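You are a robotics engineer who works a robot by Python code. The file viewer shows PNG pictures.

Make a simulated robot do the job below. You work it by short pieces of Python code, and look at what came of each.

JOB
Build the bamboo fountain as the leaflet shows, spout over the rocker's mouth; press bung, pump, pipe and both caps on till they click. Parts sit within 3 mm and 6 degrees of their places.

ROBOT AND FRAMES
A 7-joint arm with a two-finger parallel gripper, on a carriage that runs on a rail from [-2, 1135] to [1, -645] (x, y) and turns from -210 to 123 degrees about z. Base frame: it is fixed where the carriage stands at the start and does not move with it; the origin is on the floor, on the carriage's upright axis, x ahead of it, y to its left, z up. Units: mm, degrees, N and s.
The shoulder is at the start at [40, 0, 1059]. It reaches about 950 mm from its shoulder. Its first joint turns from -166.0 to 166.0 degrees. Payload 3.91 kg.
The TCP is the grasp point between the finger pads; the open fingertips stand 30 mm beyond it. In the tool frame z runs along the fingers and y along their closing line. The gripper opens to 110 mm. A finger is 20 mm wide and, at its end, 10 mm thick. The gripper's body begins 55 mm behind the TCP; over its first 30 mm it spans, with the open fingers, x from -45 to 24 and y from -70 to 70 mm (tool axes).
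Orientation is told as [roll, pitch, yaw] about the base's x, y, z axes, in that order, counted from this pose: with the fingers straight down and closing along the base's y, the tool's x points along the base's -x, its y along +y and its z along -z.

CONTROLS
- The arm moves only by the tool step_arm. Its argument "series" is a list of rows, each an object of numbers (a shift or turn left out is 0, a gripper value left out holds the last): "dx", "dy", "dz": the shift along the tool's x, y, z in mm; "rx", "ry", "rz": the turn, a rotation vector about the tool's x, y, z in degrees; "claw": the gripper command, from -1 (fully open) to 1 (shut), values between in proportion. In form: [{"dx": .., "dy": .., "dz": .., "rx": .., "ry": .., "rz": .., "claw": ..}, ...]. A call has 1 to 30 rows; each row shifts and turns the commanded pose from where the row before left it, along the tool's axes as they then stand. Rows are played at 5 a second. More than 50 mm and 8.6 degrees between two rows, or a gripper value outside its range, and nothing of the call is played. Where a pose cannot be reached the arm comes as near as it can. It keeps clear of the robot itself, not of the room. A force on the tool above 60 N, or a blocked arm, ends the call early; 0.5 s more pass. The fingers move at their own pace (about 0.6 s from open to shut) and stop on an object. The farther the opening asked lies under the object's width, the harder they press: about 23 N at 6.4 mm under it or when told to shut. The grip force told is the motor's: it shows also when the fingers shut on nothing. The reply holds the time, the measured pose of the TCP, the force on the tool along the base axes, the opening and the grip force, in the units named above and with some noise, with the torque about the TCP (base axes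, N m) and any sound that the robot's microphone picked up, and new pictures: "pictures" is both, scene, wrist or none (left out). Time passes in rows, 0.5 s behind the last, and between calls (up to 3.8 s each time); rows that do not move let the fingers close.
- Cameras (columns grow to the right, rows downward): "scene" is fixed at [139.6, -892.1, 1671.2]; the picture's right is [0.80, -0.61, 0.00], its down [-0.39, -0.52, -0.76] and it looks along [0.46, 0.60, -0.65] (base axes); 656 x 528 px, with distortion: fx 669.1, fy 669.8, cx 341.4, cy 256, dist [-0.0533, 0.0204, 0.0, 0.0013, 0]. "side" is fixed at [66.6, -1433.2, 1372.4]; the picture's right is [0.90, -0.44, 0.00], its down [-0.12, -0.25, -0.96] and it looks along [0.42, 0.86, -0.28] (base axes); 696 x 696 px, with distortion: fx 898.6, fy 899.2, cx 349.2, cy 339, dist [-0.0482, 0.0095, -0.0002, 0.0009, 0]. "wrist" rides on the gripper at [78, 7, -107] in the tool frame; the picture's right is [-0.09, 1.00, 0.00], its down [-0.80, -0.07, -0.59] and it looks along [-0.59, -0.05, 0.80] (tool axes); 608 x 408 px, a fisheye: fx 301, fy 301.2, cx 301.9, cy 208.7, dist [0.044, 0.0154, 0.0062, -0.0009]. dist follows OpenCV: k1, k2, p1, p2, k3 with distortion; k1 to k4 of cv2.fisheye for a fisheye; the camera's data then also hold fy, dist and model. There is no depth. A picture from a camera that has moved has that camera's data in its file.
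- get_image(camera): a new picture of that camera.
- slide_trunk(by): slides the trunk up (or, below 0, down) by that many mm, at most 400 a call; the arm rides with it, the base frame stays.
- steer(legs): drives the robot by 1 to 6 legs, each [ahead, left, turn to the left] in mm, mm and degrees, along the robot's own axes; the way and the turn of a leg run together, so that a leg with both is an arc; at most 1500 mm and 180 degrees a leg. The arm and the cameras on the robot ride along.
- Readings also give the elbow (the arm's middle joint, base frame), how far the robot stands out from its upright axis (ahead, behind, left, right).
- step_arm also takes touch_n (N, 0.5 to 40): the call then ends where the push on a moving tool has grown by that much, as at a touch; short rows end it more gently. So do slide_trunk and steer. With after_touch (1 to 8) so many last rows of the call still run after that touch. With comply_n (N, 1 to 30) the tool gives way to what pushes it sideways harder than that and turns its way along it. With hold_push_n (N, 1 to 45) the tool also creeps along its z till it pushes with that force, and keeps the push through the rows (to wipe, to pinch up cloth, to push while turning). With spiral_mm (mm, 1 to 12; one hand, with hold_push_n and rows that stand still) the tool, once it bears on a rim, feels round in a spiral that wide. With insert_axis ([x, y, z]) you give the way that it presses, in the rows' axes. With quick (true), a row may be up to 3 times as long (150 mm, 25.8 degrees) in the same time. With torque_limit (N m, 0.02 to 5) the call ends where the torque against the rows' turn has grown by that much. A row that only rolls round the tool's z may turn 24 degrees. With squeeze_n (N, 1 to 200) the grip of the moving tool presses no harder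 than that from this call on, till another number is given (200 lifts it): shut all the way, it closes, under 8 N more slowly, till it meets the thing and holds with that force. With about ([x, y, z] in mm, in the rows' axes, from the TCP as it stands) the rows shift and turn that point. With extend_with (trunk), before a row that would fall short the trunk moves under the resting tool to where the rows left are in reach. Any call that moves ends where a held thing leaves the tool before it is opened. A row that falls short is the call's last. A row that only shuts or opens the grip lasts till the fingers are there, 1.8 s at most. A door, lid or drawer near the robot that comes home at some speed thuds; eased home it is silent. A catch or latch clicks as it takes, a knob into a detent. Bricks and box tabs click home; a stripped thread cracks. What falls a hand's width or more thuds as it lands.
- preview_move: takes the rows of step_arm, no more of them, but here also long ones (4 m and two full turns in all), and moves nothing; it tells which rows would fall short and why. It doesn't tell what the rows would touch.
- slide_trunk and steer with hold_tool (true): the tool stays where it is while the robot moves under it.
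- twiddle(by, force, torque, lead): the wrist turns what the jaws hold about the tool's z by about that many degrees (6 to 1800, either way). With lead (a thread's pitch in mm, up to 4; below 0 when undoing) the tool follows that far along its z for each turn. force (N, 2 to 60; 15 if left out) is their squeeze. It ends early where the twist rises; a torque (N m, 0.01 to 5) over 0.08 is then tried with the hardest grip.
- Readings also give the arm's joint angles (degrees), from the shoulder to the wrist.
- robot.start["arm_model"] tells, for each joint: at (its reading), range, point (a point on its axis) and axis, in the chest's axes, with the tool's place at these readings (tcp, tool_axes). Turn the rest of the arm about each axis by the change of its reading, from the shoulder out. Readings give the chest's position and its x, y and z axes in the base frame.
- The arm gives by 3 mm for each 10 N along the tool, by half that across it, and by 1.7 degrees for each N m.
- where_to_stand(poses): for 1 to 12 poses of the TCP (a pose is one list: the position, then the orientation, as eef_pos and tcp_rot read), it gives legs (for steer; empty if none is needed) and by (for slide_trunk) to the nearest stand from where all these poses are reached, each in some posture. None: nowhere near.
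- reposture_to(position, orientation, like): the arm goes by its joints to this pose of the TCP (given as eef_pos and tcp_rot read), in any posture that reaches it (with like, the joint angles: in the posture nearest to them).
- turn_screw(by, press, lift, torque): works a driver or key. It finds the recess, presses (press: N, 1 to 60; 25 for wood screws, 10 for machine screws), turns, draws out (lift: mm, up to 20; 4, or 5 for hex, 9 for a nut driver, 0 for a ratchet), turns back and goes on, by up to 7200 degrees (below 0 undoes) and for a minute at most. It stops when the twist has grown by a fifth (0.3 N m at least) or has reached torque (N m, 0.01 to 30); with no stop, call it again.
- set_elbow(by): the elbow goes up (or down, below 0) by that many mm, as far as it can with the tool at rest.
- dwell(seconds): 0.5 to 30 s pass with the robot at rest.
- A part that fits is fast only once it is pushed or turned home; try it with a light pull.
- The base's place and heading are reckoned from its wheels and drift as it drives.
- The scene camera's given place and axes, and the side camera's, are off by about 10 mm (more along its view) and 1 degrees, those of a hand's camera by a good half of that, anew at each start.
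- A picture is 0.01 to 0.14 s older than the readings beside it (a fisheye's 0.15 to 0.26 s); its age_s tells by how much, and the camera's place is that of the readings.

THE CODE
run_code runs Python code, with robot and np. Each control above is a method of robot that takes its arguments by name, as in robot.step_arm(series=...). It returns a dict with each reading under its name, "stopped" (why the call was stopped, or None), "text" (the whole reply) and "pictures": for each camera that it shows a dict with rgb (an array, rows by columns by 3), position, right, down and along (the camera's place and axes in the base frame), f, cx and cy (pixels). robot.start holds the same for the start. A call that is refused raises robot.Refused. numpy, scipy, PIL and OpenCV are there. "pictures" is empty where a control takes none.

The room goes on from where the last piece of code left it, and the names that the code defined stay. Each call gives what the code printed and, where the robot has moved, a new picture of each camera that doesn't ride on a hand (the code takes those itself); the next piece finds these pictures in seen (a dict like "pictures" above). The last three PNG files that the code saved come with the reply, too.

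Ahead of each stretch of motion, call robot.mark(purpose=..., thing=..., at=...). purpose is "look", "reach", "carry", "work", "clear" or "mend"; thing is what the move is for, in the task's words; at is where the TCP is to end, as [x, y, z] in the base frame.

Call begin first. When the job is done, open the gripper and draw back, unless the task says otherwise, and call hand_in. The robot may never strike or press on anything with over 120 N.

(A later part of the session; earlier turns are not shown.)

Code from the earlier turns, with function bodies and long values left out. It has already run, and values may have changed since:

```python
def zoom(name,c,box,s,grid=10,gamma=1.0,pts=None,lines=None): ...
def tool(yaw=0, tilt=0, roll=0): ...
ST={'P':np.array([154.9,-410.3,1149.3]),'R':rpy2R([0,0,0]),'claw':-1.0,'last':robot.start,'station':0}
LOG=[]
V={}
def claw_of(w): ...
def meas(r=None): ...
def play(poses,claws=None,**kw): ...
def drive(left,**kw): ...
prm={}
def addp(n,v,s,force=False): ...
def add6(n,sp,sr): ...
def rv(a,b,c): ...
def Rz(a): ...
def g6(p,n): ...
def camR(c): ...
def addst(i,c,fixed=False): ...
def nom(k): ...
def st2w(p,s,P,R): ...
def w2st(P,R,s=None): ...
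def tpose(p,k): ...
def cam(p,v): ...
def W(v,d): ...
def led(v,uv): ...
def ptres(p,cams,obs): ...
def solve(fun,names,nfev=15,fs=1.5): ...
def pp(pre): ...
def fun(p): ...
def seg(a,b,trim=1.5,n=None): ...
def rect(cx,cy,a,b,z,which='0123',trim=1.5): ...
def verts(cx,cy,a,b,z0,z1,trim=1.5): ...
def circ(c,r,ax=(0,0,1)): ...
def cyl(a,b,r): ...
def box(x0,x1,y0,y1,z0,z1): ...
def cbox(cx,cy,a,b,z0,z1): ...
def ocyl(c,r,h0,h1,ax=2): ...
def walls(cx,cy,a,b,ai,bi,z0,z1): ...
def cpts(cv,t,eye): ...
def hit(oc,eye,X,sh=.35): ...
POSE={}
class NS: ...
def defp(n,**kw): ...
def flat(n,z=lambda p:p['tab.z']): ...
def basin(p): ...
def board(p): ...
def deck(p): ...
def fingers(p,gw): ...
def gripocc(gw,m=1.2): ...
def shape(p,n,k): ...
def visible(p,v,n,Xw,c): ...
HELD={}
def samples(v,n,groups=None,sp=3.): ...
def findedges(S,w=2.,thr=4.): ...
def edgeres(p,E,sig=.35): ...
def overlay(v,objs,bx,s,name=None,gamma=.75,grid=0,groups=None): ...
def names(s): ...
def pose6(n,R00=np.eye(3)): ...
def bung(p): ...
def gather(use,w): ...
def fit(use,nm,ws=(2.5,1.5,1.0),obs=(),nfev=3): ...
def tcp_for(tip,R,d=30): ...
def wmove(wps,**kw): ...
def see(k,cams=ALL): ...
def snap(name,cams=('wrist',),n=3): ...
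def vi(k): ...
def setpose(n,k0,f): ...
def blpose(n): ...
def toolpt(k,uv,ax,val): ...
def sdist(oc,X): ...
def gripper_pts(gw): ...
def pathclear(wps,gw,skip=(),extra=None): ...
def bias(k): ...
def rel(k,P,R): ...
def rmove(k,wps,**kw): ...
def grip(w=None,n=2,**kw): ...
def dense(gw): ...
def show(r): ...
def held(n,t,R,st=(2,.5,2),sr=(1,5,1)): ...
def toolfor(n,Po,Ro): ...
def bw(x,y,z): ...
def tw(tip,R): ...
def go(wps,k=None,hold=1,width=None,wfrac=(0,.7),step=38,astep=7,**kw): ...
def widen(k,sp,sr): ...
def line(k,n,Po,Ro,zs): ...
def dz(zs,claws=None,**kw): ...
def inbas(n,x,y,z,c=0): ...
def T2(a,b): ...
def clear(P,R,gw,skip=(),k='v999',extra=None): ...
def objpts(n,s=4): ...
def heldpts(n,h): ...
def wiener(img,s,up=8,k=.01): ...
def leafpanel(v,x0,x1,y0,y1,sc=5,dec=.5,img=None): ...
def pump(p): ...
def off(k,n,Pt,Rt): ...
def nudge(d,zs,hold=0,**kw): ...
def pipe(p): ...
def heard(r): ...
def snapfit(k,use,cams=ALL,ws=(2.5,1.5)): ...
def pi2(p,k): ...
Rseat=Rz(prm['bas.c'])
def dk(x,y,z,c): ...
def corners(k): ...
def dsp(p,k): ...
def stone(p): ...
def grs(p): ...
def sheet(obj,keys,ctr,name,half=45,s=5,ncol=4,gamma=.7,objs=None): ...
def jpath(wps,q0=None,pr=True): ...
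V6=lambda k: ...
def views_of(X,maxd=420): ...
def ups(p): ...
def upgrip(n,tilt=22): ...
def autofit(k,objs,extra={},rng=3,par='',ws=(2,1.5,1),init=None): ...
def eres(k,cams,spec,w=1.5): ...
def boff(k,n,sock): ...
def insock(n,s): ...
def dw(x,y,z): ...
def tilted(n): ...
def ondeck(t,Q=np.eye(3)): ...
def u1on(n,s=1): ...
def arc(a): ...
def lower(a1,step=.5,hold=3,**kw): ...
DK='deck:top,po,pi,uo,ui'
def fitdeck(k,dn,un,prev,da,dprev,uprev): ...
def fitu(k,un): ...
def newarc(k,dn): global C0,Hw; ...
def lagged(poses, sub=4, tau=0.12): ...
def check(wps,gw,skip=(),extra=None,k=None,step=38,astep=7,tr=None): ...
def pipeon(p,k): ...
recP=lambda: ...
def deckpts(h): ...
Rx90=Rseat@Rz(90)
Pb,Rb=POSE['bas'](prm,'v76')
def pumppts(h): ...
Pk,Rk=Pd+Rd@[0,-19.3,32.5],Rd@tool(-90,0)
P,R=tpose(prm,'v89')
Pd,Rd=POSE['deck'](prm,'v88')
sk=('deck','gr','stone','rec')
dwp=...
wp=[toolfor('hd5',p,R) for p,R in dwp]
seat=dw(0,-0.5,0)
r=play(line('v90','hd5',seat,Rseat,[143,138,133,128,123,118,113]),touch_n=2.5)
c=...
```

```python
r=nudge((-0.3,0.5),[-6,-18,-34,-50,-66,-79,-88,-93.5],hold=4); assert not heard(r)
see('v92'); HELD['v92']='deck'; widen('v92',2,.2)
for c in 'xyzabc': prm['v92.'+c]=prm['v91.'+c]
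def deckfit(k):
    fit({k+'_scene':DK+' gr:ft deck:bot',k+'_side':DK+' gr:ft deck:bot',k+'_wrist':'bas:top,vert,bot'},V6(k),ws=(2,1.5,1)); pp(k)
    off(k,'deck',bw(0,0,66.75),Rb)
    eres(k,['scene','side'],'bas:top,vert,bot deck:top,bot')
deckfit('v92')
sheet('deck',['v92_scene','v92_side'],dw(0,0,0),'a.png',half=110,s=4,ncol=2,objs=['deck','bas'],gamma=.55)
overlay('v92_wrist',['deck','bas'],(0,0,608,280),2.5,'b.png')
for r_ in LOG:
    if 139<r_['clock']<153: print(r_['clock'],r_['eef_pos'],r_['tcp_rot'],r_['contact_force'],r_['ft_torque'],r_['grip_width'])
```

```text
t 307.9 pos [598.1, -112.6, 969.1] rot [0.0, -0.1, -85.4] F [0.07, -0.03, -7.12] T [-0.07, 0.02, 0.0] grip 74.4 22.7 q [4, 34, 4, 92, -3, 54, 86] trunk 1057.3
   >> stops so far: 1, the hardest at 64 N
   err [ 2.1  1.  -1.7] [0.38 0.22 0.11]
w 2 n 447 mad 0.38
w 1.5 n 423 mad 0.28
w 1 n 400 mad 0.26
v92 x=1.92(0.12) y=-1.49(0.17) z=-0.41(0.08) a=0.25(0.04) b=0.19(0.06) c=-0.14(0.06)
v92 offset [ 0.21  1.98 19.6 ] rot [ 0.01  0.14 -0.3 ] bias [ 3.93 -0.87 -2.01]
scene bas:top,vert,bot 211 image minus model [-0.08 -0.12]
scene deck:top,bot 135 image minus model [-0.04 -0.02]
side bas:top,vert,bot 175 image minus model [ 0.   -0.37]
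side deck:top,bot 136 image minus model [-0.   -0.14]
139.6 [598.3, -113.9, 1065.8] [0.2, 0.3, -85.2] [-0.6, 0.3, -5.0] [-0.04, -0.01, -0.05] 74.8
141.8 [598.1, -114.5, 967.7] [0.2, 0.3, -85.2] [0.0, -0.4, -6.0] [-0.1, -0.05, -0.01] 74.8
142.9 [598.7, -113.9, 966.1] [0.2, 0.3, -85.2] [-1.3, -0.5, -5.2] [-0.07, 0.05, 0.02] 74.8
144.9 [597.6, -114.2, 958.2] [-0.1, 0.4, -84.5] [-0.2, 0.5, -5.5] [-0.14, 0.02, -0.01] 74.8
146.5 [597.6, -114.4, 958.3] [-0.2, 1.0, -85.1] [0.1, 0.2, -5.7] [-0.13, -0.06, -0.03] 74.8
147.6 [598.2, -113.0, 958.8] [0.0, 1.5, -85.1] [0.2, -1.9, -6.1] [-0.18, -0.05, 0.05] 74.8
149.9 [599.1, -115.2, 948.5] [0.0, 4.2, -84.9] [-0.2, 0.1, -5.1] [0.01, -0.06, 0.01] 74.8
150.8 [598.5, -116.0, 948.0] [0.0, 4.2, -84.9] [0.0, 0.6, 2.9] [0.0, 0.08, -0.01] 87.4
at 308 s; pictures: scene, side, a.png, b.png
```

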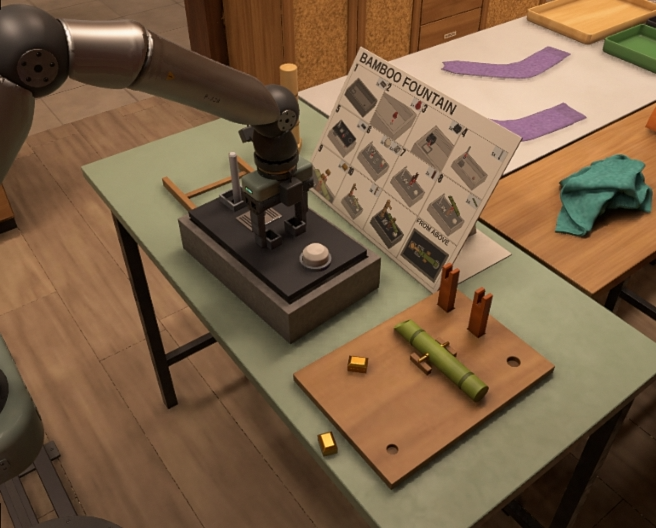

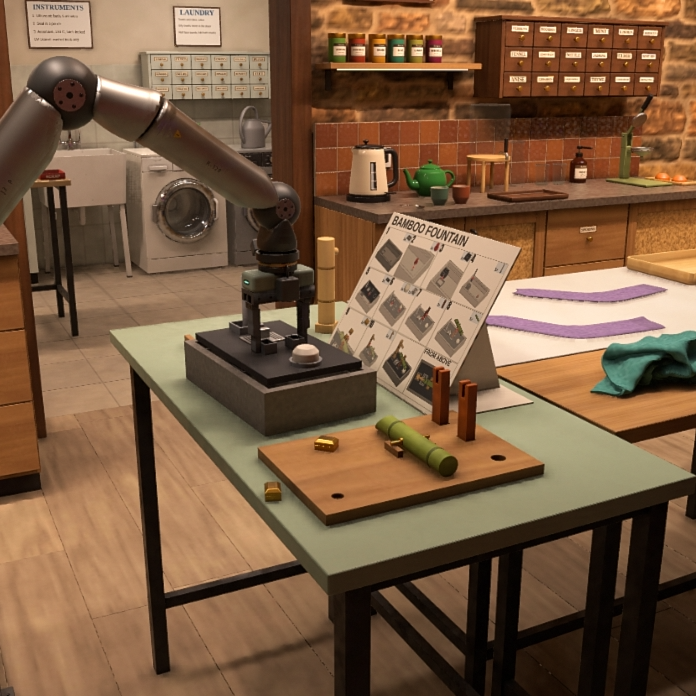

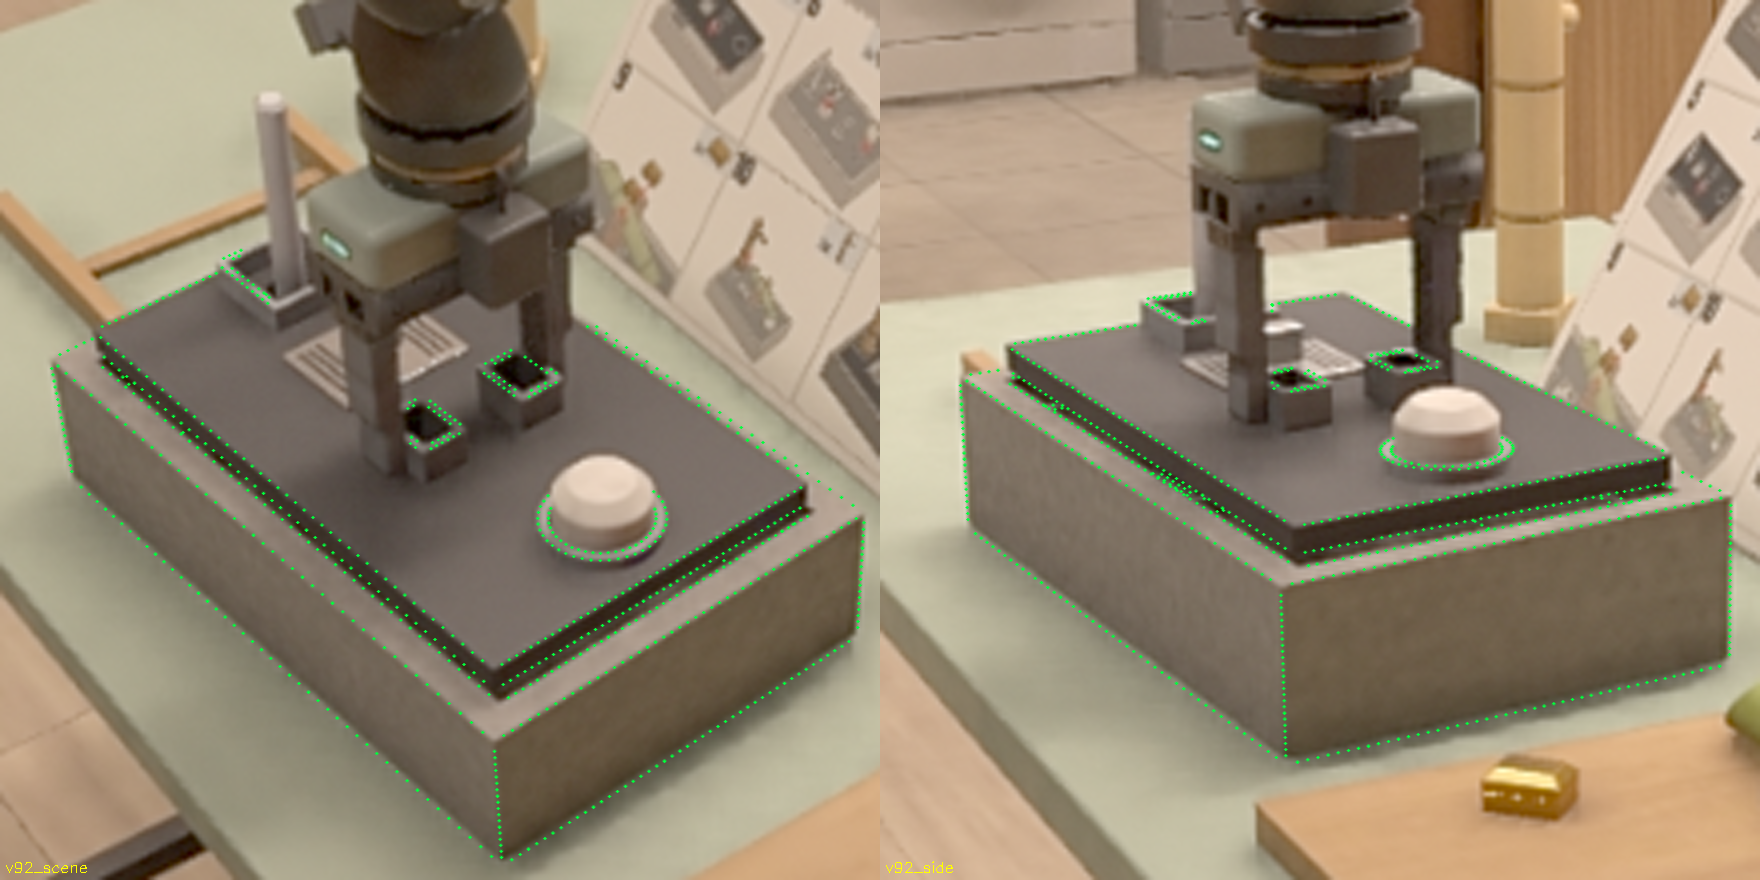

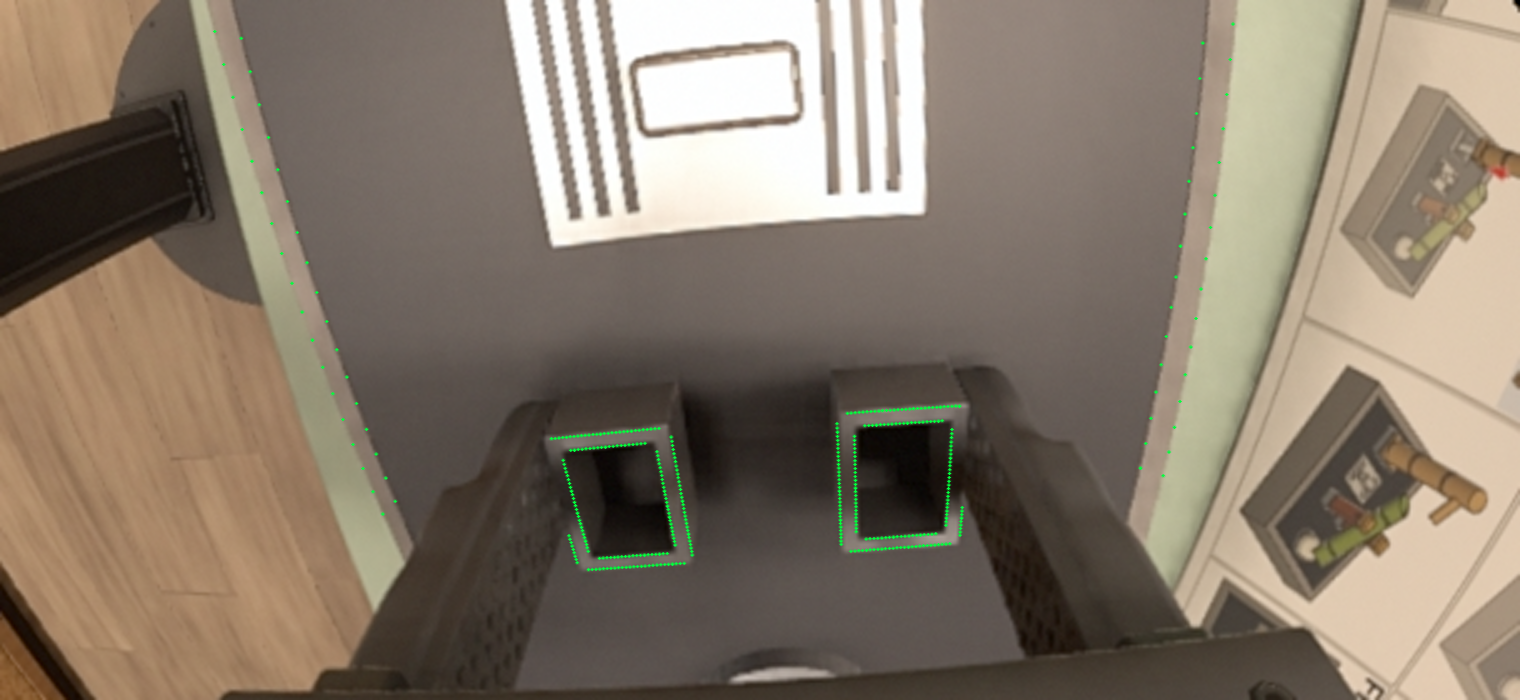

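```python
seat=bw(0,0.35,66.75)
r=play(line('v92','hd5',seat,Rb,[19,17.8,17.8,17.8,17.8]),touch_n=2.5); assert not heard(r)
see('v93'); HELD['v93']='deck'; widen('v93',2,.2)
for c in 'xyzabc': prm['v93.'+c]=prm['v92.'+c]
deckfit('v93')
```

```text
t 309.1 pos [598.1, -115.2, 967.1] rot [0.3, -0.5, -85.4] F [-0.06, 0.01, -6.99] T [-0.01, 0.01, 0.02] grip 74.4 23.2 q [3, 34, 4, 92, -3, 54, 86] trunk 1057.3
   >> stops so far: 1, the hardest at 64 N
   err [ 2.1 -0.  -1.9] [ 0.    0.02 -0.19]
changed between frames wrist 24469
w 2 n 469 mad 0.77
w 1.5 n 459 mad 0.73
w 1 n 410 mad 0.57
v93 x=1.67(0.11) y=-0.91(0.18) z=-0.12(0.08) a=0.31(0.04) b=-0.09(0.05) c=-0.13(0.06)
v93 offset [ 0.04 -0.07 17.7 ] rot [-0.39 -0.48 -0.3 ] bias [ 3.62 -1.1  -1.98]
scene bas:top,vert,bot 213 image minus model [-0.02 -0.18]
scene deck:top,bot 153 image minus model [0.01 0.29]
side bas:top,vert,bot 176 image minus model [ 0.02 -0.37]
side deck:top,bot 132 image minus model [-0.49 -0.08]
at 309 s; pictures: scene, side
```

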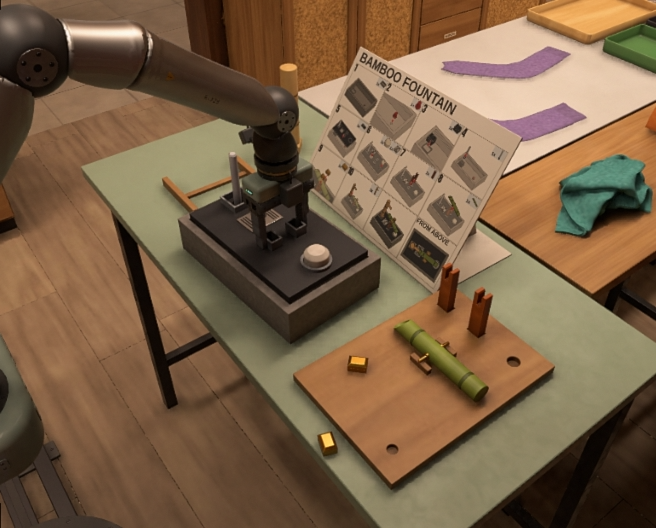

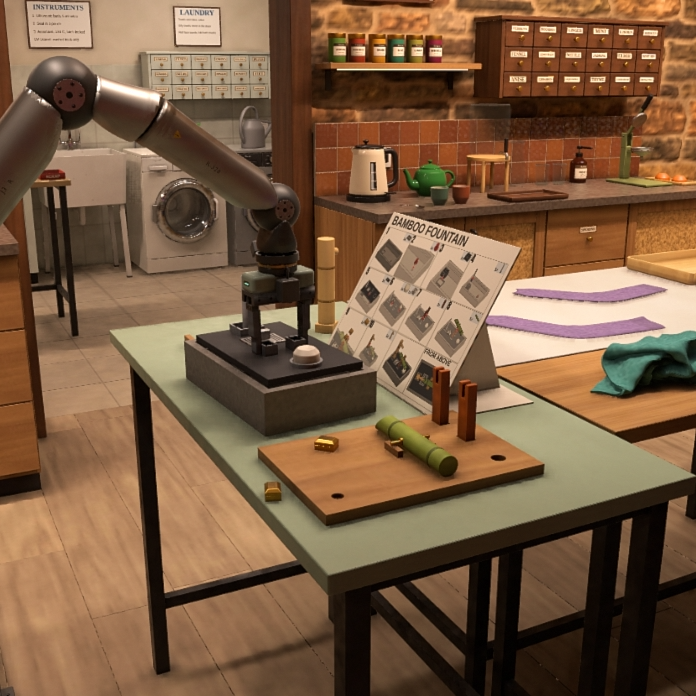

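```python
see('v93'); widen('v93',2,.2)
for c in 'xyzabc': prm['v93.'+c]=prm['v92.'+c]
deckfit('v93')
Pd,Rd=POSE['deck'](prm,'v93'); print([ (Rb.T@(Pd+Rd@[x,y,-11]-bw(0,0,prm['bas.h']))).round(1) for x in(-83.96,83.96) for y in(-143.72,143.72)])
```

```text
w 2 n 467 mad 0.78
w 1.5 n 457 mad 0.72
w 1 n 408 mad 0.58
v93 x=1.66(0.11) y=-0.91(0.18) z=-0.12(0.08) a=0.31(0.04) b=-0.09(0.05) c=-0.14(0.06)
v93 offset [ 0.04 -0.08 17.7 ] rot [-0.39 -0.48 -0.31] bias [ 3.61 -1.1  -1.98]
scene bas:top,vert,bot 211 image minus model [-0.01 -0.17]
scene deck:top,bot 152 image minus model [-0.01  0.27]
side bas:top,vert,bot 176 image minus model [ 0.02 -0.37]
side deck:top,bot 132 image minus model [-0.49 -0.09]
[array([ -84.6, -143.4,    2.3]), array([-83.1, 144. ,   0.4]), array([  83.3, -144.3,    3.8]), array([ 84.9, 143.1,   1.8])]
at 309 s; pictures: none, as the robot has not moved
```

```python
def deckfit2(k,init):
    for c in 'xyzabc': prm[k+'.'+c]=prm[init+'.'+c]
    fit({k+'_scene':DK+' gr:ft',k+'_side':DK+' gr:ft',k+'_wrist':'bas:top'},V6(k),ws=(2,1.5,1)); pp(k)
    off(k,'deck',bw(0,0,66.75),Rb)
    Pd,Rd=POSE['deck'](prm,k); print([ (Rb.T@(Pd+Rd@[x,y,-11]-bw(0,0,prm['bas.h']))).round(1) for x in(-83.96,83.96) for y in(-143.72,143.72)])
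    eres(k,['scene','side','wrist'],'bas:top deck:top')
deckfit2('v93','v92'); deckfit2('v92','v92')
sheet('deck',['v93_scene','v93_side'],dw(0,0,0),'a.png',half=110,s=4,ncol=2,objs=['deck','bas'],gamma=.55)
```

```text
w 2 n 338 mad 0.33
w 1.5 n 339 mad 0.31
w 1 n 334 mad 0.3
v93 x=2.17(0.12) y=-0.89(0.18) z=-0.12(0.09) a=0.30(0.04) b=0.15(0.06) c=-0.10(0.07)
v93 offset [ 0.4  -0.09 17.7 ] rot [-0.37 -0.24 -0.26] bias [ 4.12 -1.08 -1.99]
[array([ -84.2, -143.5,    2.6]), array([-82.9, 143.9,   0.8]), array([  83.8, -144.3,    3.4]), array([ 85. , 143.2,   1.5])]
scene bas:top 107 image minus model [-0.17  0.19]
scene deck:top 102 image minus model [ 0.04 -0.05]
side bas:top 73 image minus model [-0.09  0.04]
side deck:top 98 image minus model [ 0.05 -0.18]
wrist bas:top 33 image minus model [0.18 0.67]
wrist deck:top 32 image minus model [0.21 1.68]
w 2 n 340 mad 0.33
w 1.5 n 339 mad 0.33
w 1 n 335 mad 0.31
v92 x=1.95(0.12) y=-1.52(0.17) z=-0.46(0.08) a=0.27(0.04) b=0.19(0.06) c=-0.11(0.06)
v92 offset [ 0.23  1.95 19.56] rot [ 0.03  0.14 -0.27] bias [ 3.96 -0.9  -2.06]
[array([ -84.4, -141.4,    4.1]), array([-83.1, 146.1,   4.2]), array([  83.5, -142.2,    3.7]), array([ 84.8, 145.3,   3.8])]
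scene bas:top 106 image minus model [-0.25  0.26]
scene deck:top 102 image minus model [ 0.08 -0.06]
side bas:top 73 image minus model [-0.14  0.04]
side deck:top 98 image minus model [-0.01 -0.16]
wrist bas:top 31 image minus model [0.23 0.79]
wrist deck:top 32 image minus model [0.3  1.87]
at 309 s; pictures: a.png
```

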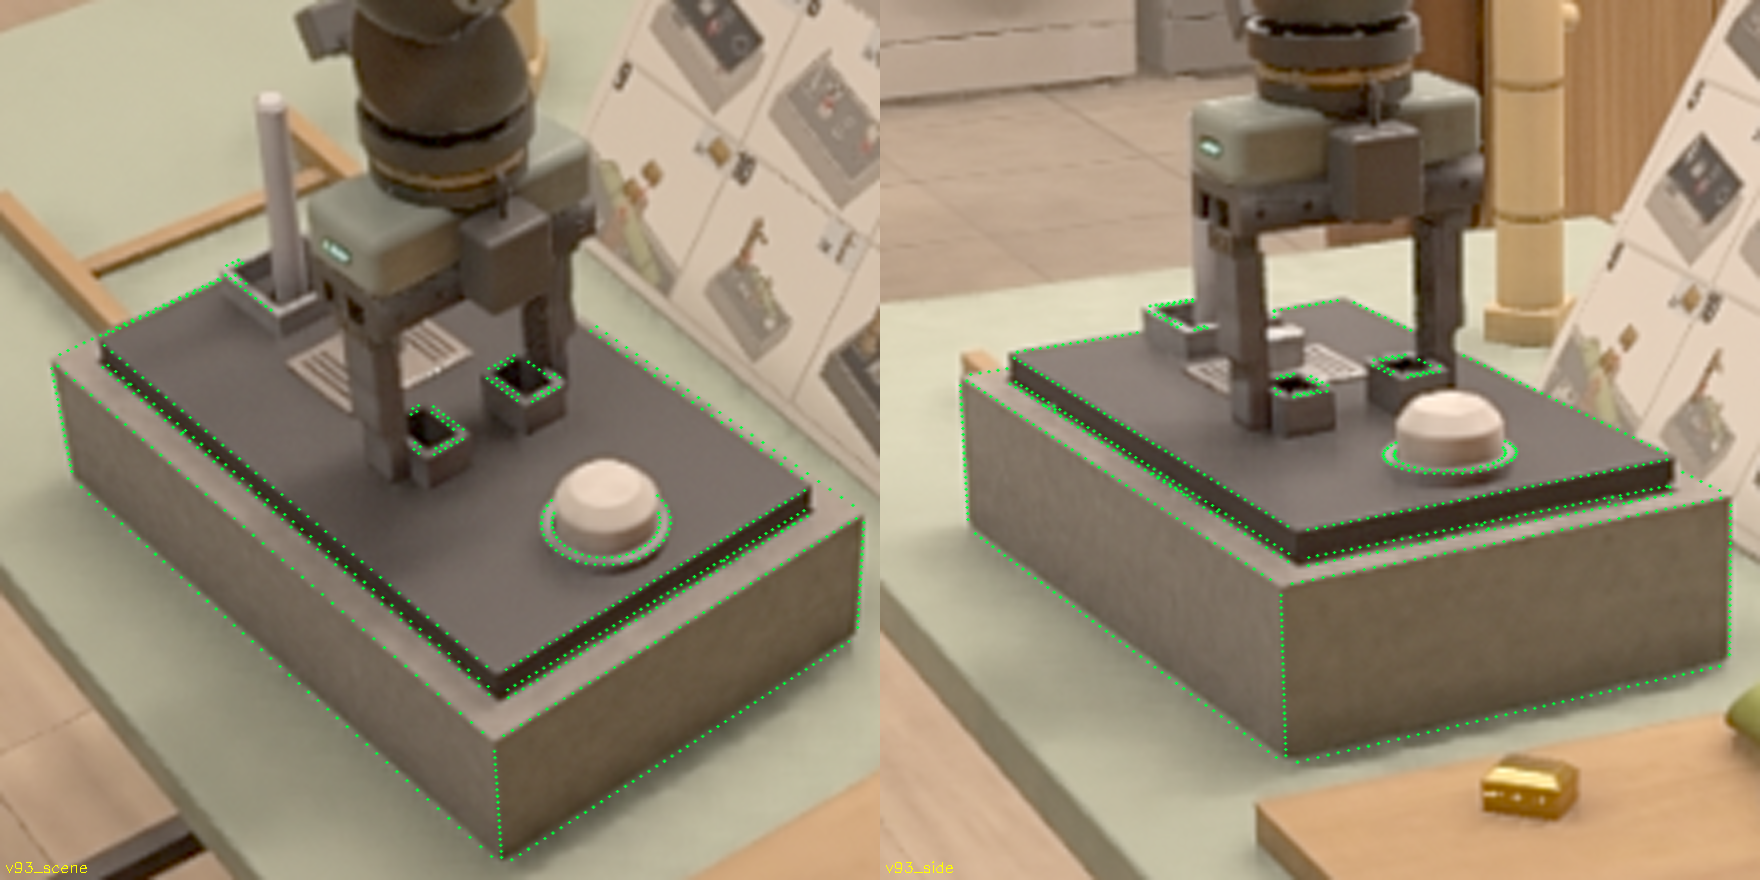

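```python
z0=meas()[0][2]; P0=ST['P'].copy(); R=Rz(0.25)@ST['R']
r=play([(P0+np.array([-0.3,0.6,z]),R) for z in [0,0,-.7,-1.6,-2.8,-4.2,-6,-8,-10.5,-13,-15,-16.5,-16.5,-16.5,-16.5]],touch_n=3); print('sank',z0-meas()[0][2],heard(r))
see('v94'); HELD['v94']='deck'; widen('v94',2,.2); deckfit2('v94','v93')
sheet('deck',['v94_scene','v94_side'],dw(0,0,0),'a.png',half=110,s=4,ncol=2,objs=['deck'],gamma=.55)
```

```text
t 312.0 pos [597.7, -114.1, 953.8] rot [0.6, -0.3, -84.9] F [0.2, 0.7, -6.7] T [-0.04, 0.02, 0.01] grip 74.4 22.6 q [5, 35, 5, 93, -4, 52, 87] trunk 1056.4
   >> stops so far: 1, the hardest at 64 N
   >> stopped in row 12: the force on the tool changed by as much as was asked; the commanded pose now lies on the row's line, as far along as the tool got
sank 13.300000000000068 []
w 2 n 278 mad 0.76
w 1.5 n 240 mad 0.91
w 1 n 222 mad 0.86
v94 x=2.07(0.15) y=-1.58(0.21) z=-0.19(0.09) a=0.66(0.06) b=0.28(0.08) c=0.01(0.08)
v94 offset [-0.28 -0.03  4.42] rot [ 0.24 -0.5   0.35] bias [ 1.84 -2.51 -0.31]
[array([ -83.3, -144.2,  -12.5]), array([-85. , 143.2, -11.3]), array([  84.7, -143.2,  -11.1]), array([ 82.9, 144.2,  -9.9])]
scene bas:top 116 image minus model [0.01 0.  ]
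scene deck:top 64 image minus model [ 0.21 -0.01]
side bas:top 111 image minus model [-0.03 -0.05]
side deck:top 43 image minus model [ 0.28 -0.27]
wrist bas:top 34 image minus model [0.16 0.88]
wrist deck:top 32 image minus model [ 0.3  -0.97]
at 312 s; pictures: scene, side, a.png
```

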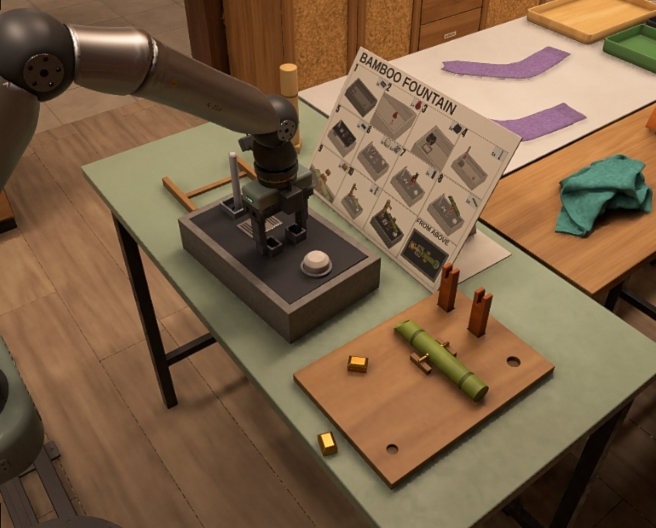

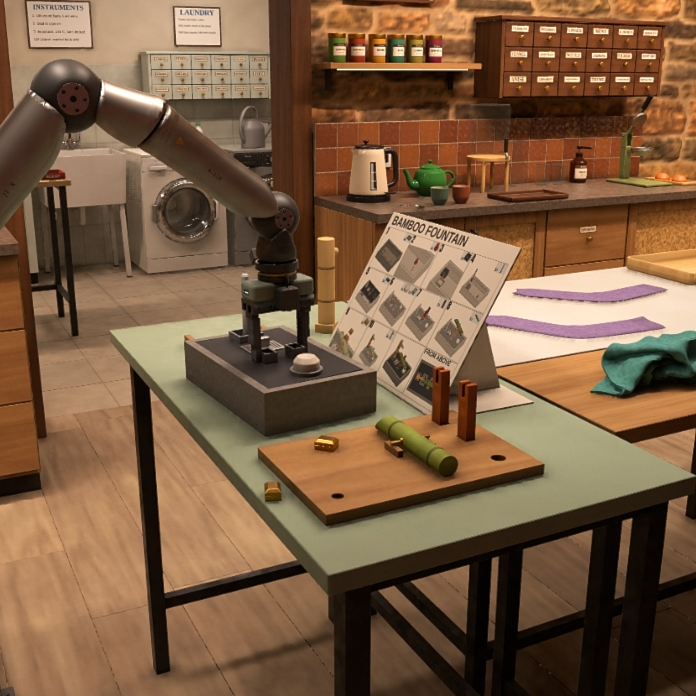

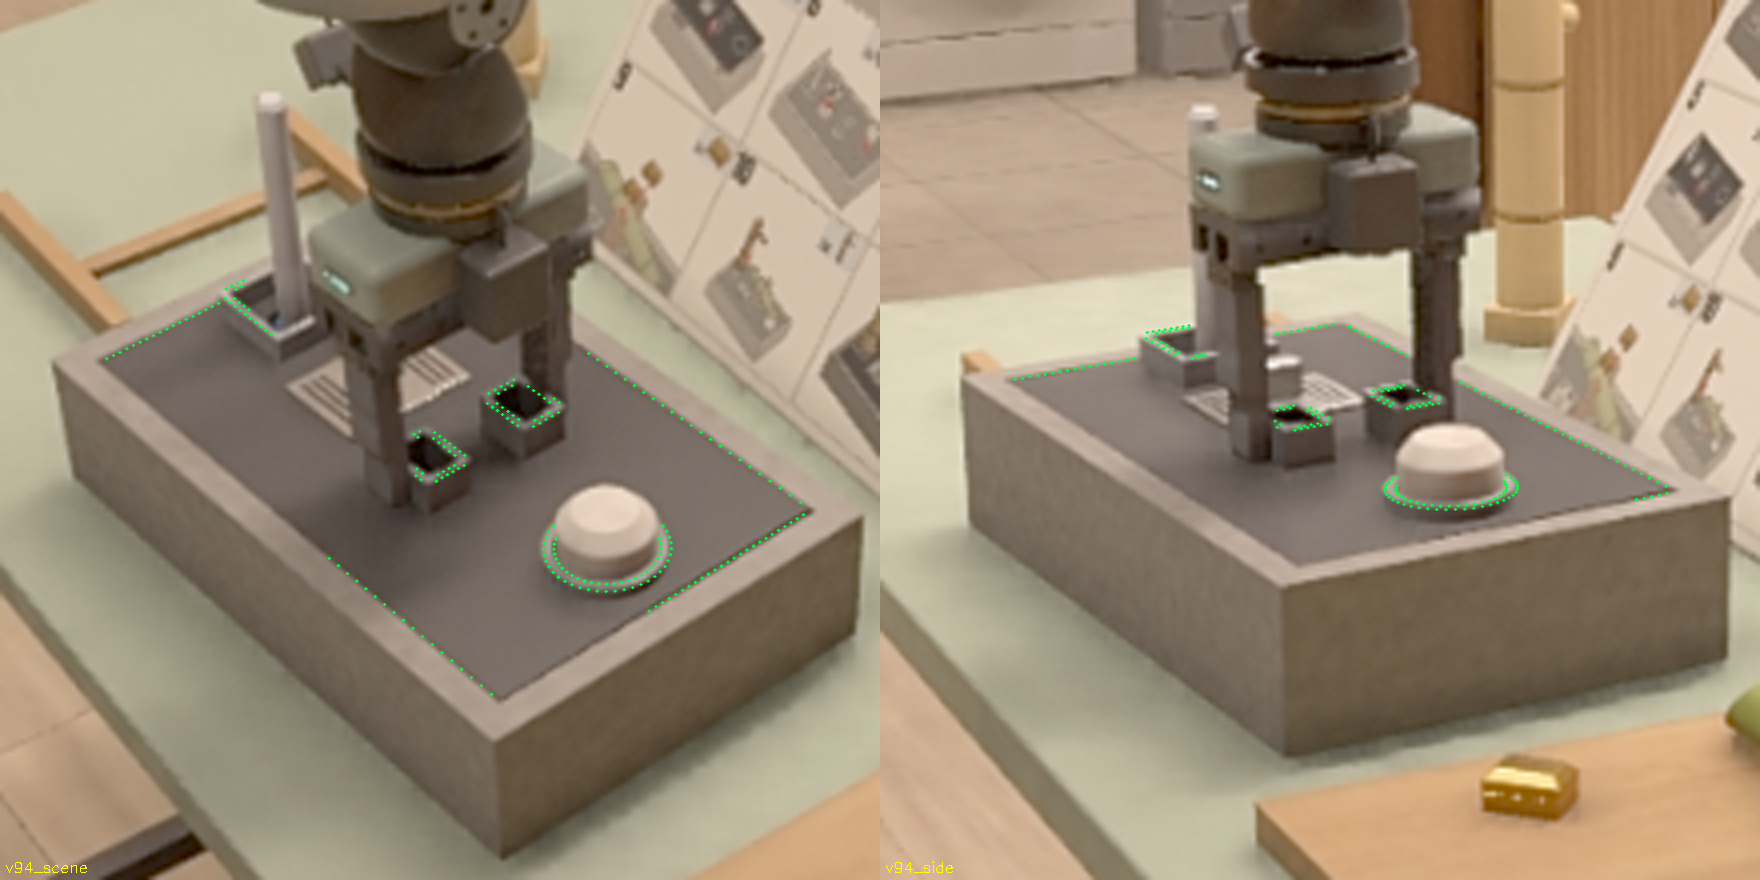

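```python
z0=meas()[0][2]
r=dz([-1.2,-2.5,-3.8,-5,-6.2,-7.3,-7.3,-7.3,-7.3],touch_n=9); print('sank',z0-meas()[0][2],heard(r))
see('v95'); HELD['v95']='deck'; widen('v95',2,.2); deckfit2('v95','v93')
sheet('deck',['v95_scene','v95_side'],dw(0,0,0),'a.png',half=110,s=4,ncol=2,objs=['deck'],gamma=.55)
```

```text
t 313.9 pos [598.8, -115.1, 949.5] rot [-0.1, -0.2, -84.9] F [0.1, -0.4, -6.2] T [-0.1, 0.0, -0.01] grip 74.4 22.8 q [5, 35, 5, 92, -4, 52, 87] trunk 1056.4
   >> stops so far: 1, the hardest at 64 N
   >> stopped in row 7: the force on the tool changed by as much as was asked; the commanded pose now lies on the row's line, as far along as the tool got
sank 4.2999999999999545 []
w 2 n 159 mad 0.7
w 1.5 n 203 mad 0.65
w 1 n 196 mad 0.64
v95 x=1.30(0.16) y=-0.51(0.23) z=-0.17(0.09) a=0.34(0.06) b=0.29(0.08) c=-0.10(0.08)
v95 offset [0.02 0.51 0.21] rot [0.01 0.25 0.23] bias [ 1.37 -0.78 -0.15]
[array([ -83.4, -143.5,  -15.1]), array([-84.6, 143.9, -15. ]), array([  84.5, -142.9,  -15.8]), array([ 83.4, 144.6, -15.7])]
scene bas:top 118 image minus model [0.   0.01]
scene deck:top 31 image minus model [-0.06  0.  ]
side bas:top 112 image minus model [-0.04 -0.05]
side deck:top 39 image minus model [ 0.17 -0.35]
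wrist bas:top 33 image minus model [0.09 0.53]
wrist deck:top 32 image minus model [ 0.31 -0.25]
at 314 s; pictures: scene, side, a.png
```

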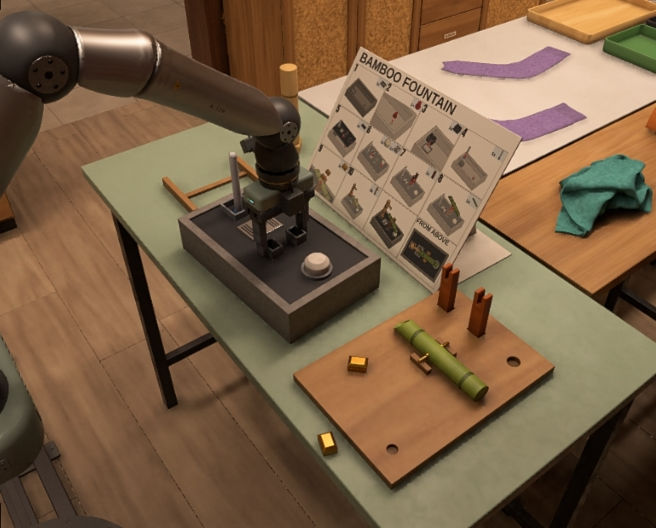

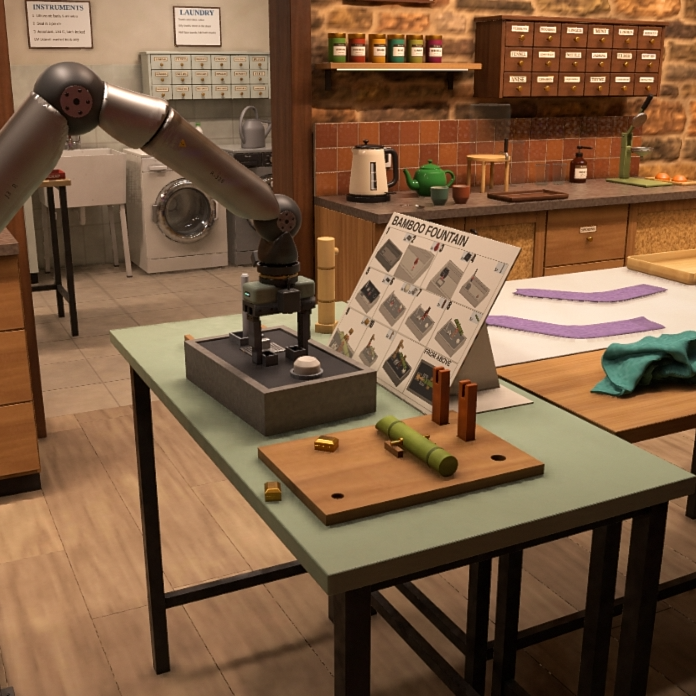

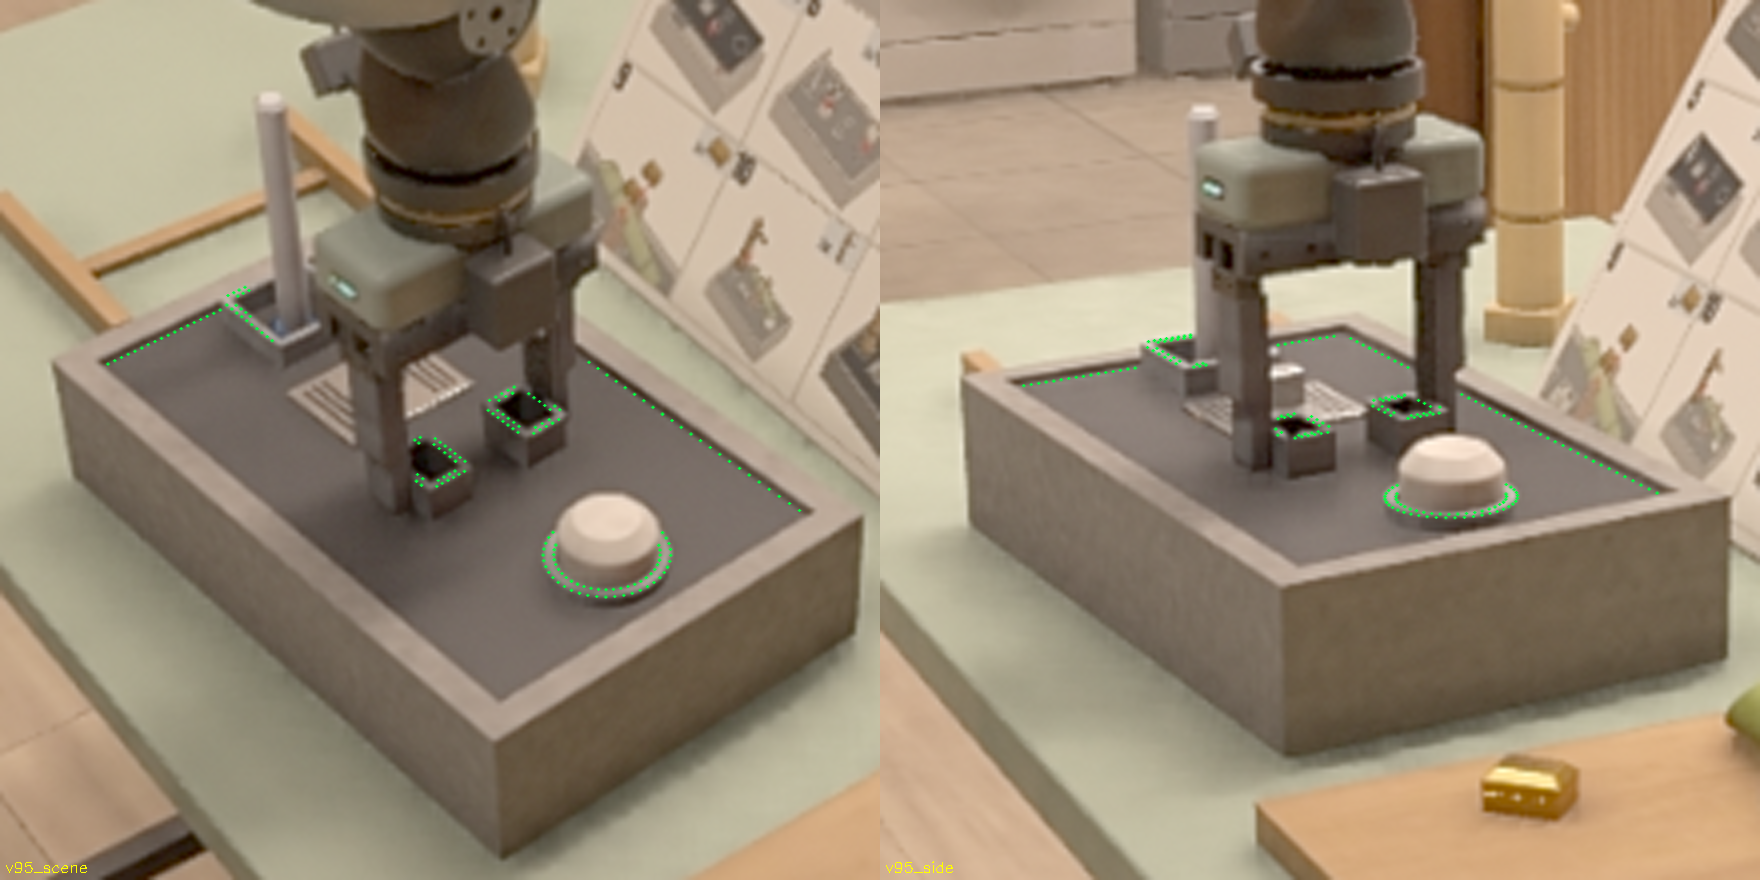

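```python
defp('ds2',x=(0,.6),y=(.5,.6),z=(66.75,.3),c=(.15,.2))
setpose('deck',96,lambda p,k:(bw(p['ds2.x'],p['ds2.y'],p['ds2.z']),Rb@Rz(p['ds2.c'])))
def dw(x,y,z):
    P,R=POSE['deck'](prm,'v999'); return P+R@np.array([x,y,z],float)
def Rdk(): return POSE['deck'](prm,'v999')[1]
def upgrip(n,tilt=26):
    Pu,Ru=POSE[n](prm,'v999'); yaw=np.degrees(np.arctan2(Ru[1,0],Ru[0,0])); R=tool(yaw,tilt)
    return Pu+[0,0,-22]-10*R[:,2],R
Pk,Rk=upgrip('u1'); P,R=tpose(prm,'v95')
robot.mark(purpose='clear',thing='deck',at=list((P+[0,0,36]).round()))
r=grip(88,2); assert not heard(r)
r=dz([8,18,30,40],touch_n=4); assert not r['stopped']
wp=[(P+[8,-15,68],R),(np.array([660,-225,1030.]),tool(-45,8)),(Pk-62*Rk[:,2]+[0,4,8],tool(-3,25)),(Pk-42*Rk[:,2],Rk)]
c=check(wp,88,skip=('rec','u1','u2')); c2=check(wp,44,skip=('rec','deck')); print(c,c2); assert min(c.values())>15 and min(c2.values())>9
robot.mark(purpose='reach',thing='first upright',at=list(Pk.round()))
r=go(wp,None,hold=4,width=44,wfrac=(.2,.6))
see('v96'); widen('v96',1.5,.2)
autofit('v96','u2 brd',init='v54')
fit({'v96_wrist':'u1 u2 brd','v96_side':'u1'},'u1r '+V6('v96'),ws=(2,1.5,1)); pp('u1r'); print(bias('v96')[0])
overlay('v96_wrist',['u1','u2','fin','brd'],(150,40,460,280),3,'a.png')
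```

```text
t 314.5 pos [599.0, -115.1, 949.7] rot [0.0, -0.3, -84.9] F [-0.11, -0.16, -1.47] T [-0.03, -0.01, 0.0] grip 87.6 0.1 q [5, 35, 5, 92, -4, 52, 87] trunk 1056.5
   >> stops so far: 1, the hardest at 64 N
   err [0.2 0.  0.2] [-0.09 -0.11  0.  ]
t 316.6 pos [596.5, -115.8, 989.9] rot [0.0, -0.3, -84.9] F [-0.2, 1.6, 0.0] T [-0.01, 0.03, -0.01] grip 87.6 0.1 q [4, 32, 5, 91, -3, 57, 86] trunk 1056.4
   >> stops so far: 1, the hardest at 64 N
   err [-2.3 -0.7  0.4] [-0.09 -0.11  0.  ]
{'deck': 26.9} {'u1': 10.4, 'u2': 26.8}
t 320.7 pos [737.6, -358.7, 973.7] rot [0.3, -26.0, -0.1] F [-0.09, 0.21, 0.24] T [0.0, -0.01, -0.02] grip 43.7 0.1 q [36, 53, 27, 64, -16, 42, -15] trunk 1056.7
   >> stops so far: 1, the hardest at 64 N
   err [-0.5  0.  -1. ] [ 0.27 -0.    0.25]
changed between frames wrist 554
[(-160, [0.7, -1.7, -0.3]), (-160, [0.8, -1.7, -0.3]), (-160, [0.7, -1.7, -0.3]), (-159, [0.7, -1.6, -0.3]), (-111, [2.3, -3.1, -1.4])]
w 2 n 182 mad 0.22
w 1.5 n 175 mad 0.23
w 1 n 175 mad 0.22
v96 x=0.58(0.21) y=-1.66(0.12) z=-0.33(0.11) a=0.07(0.04) b=-0.15(0.07) c=0.02(0.09)
w 2 n 364 mad 0.3
w 1.5 n 354 mad 0.31
w 1 n 349 mad 0.31
u1r x=761.18(0.23) y=-357.67(0.10) z=950.42(0.18) a=-0.07(0.10) b=-0.08(0.23) c=-0.12(0.25)
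[ 0.31 -1.88 -1.6 ]
at 321 s; pictures: scene, side, a.png
```

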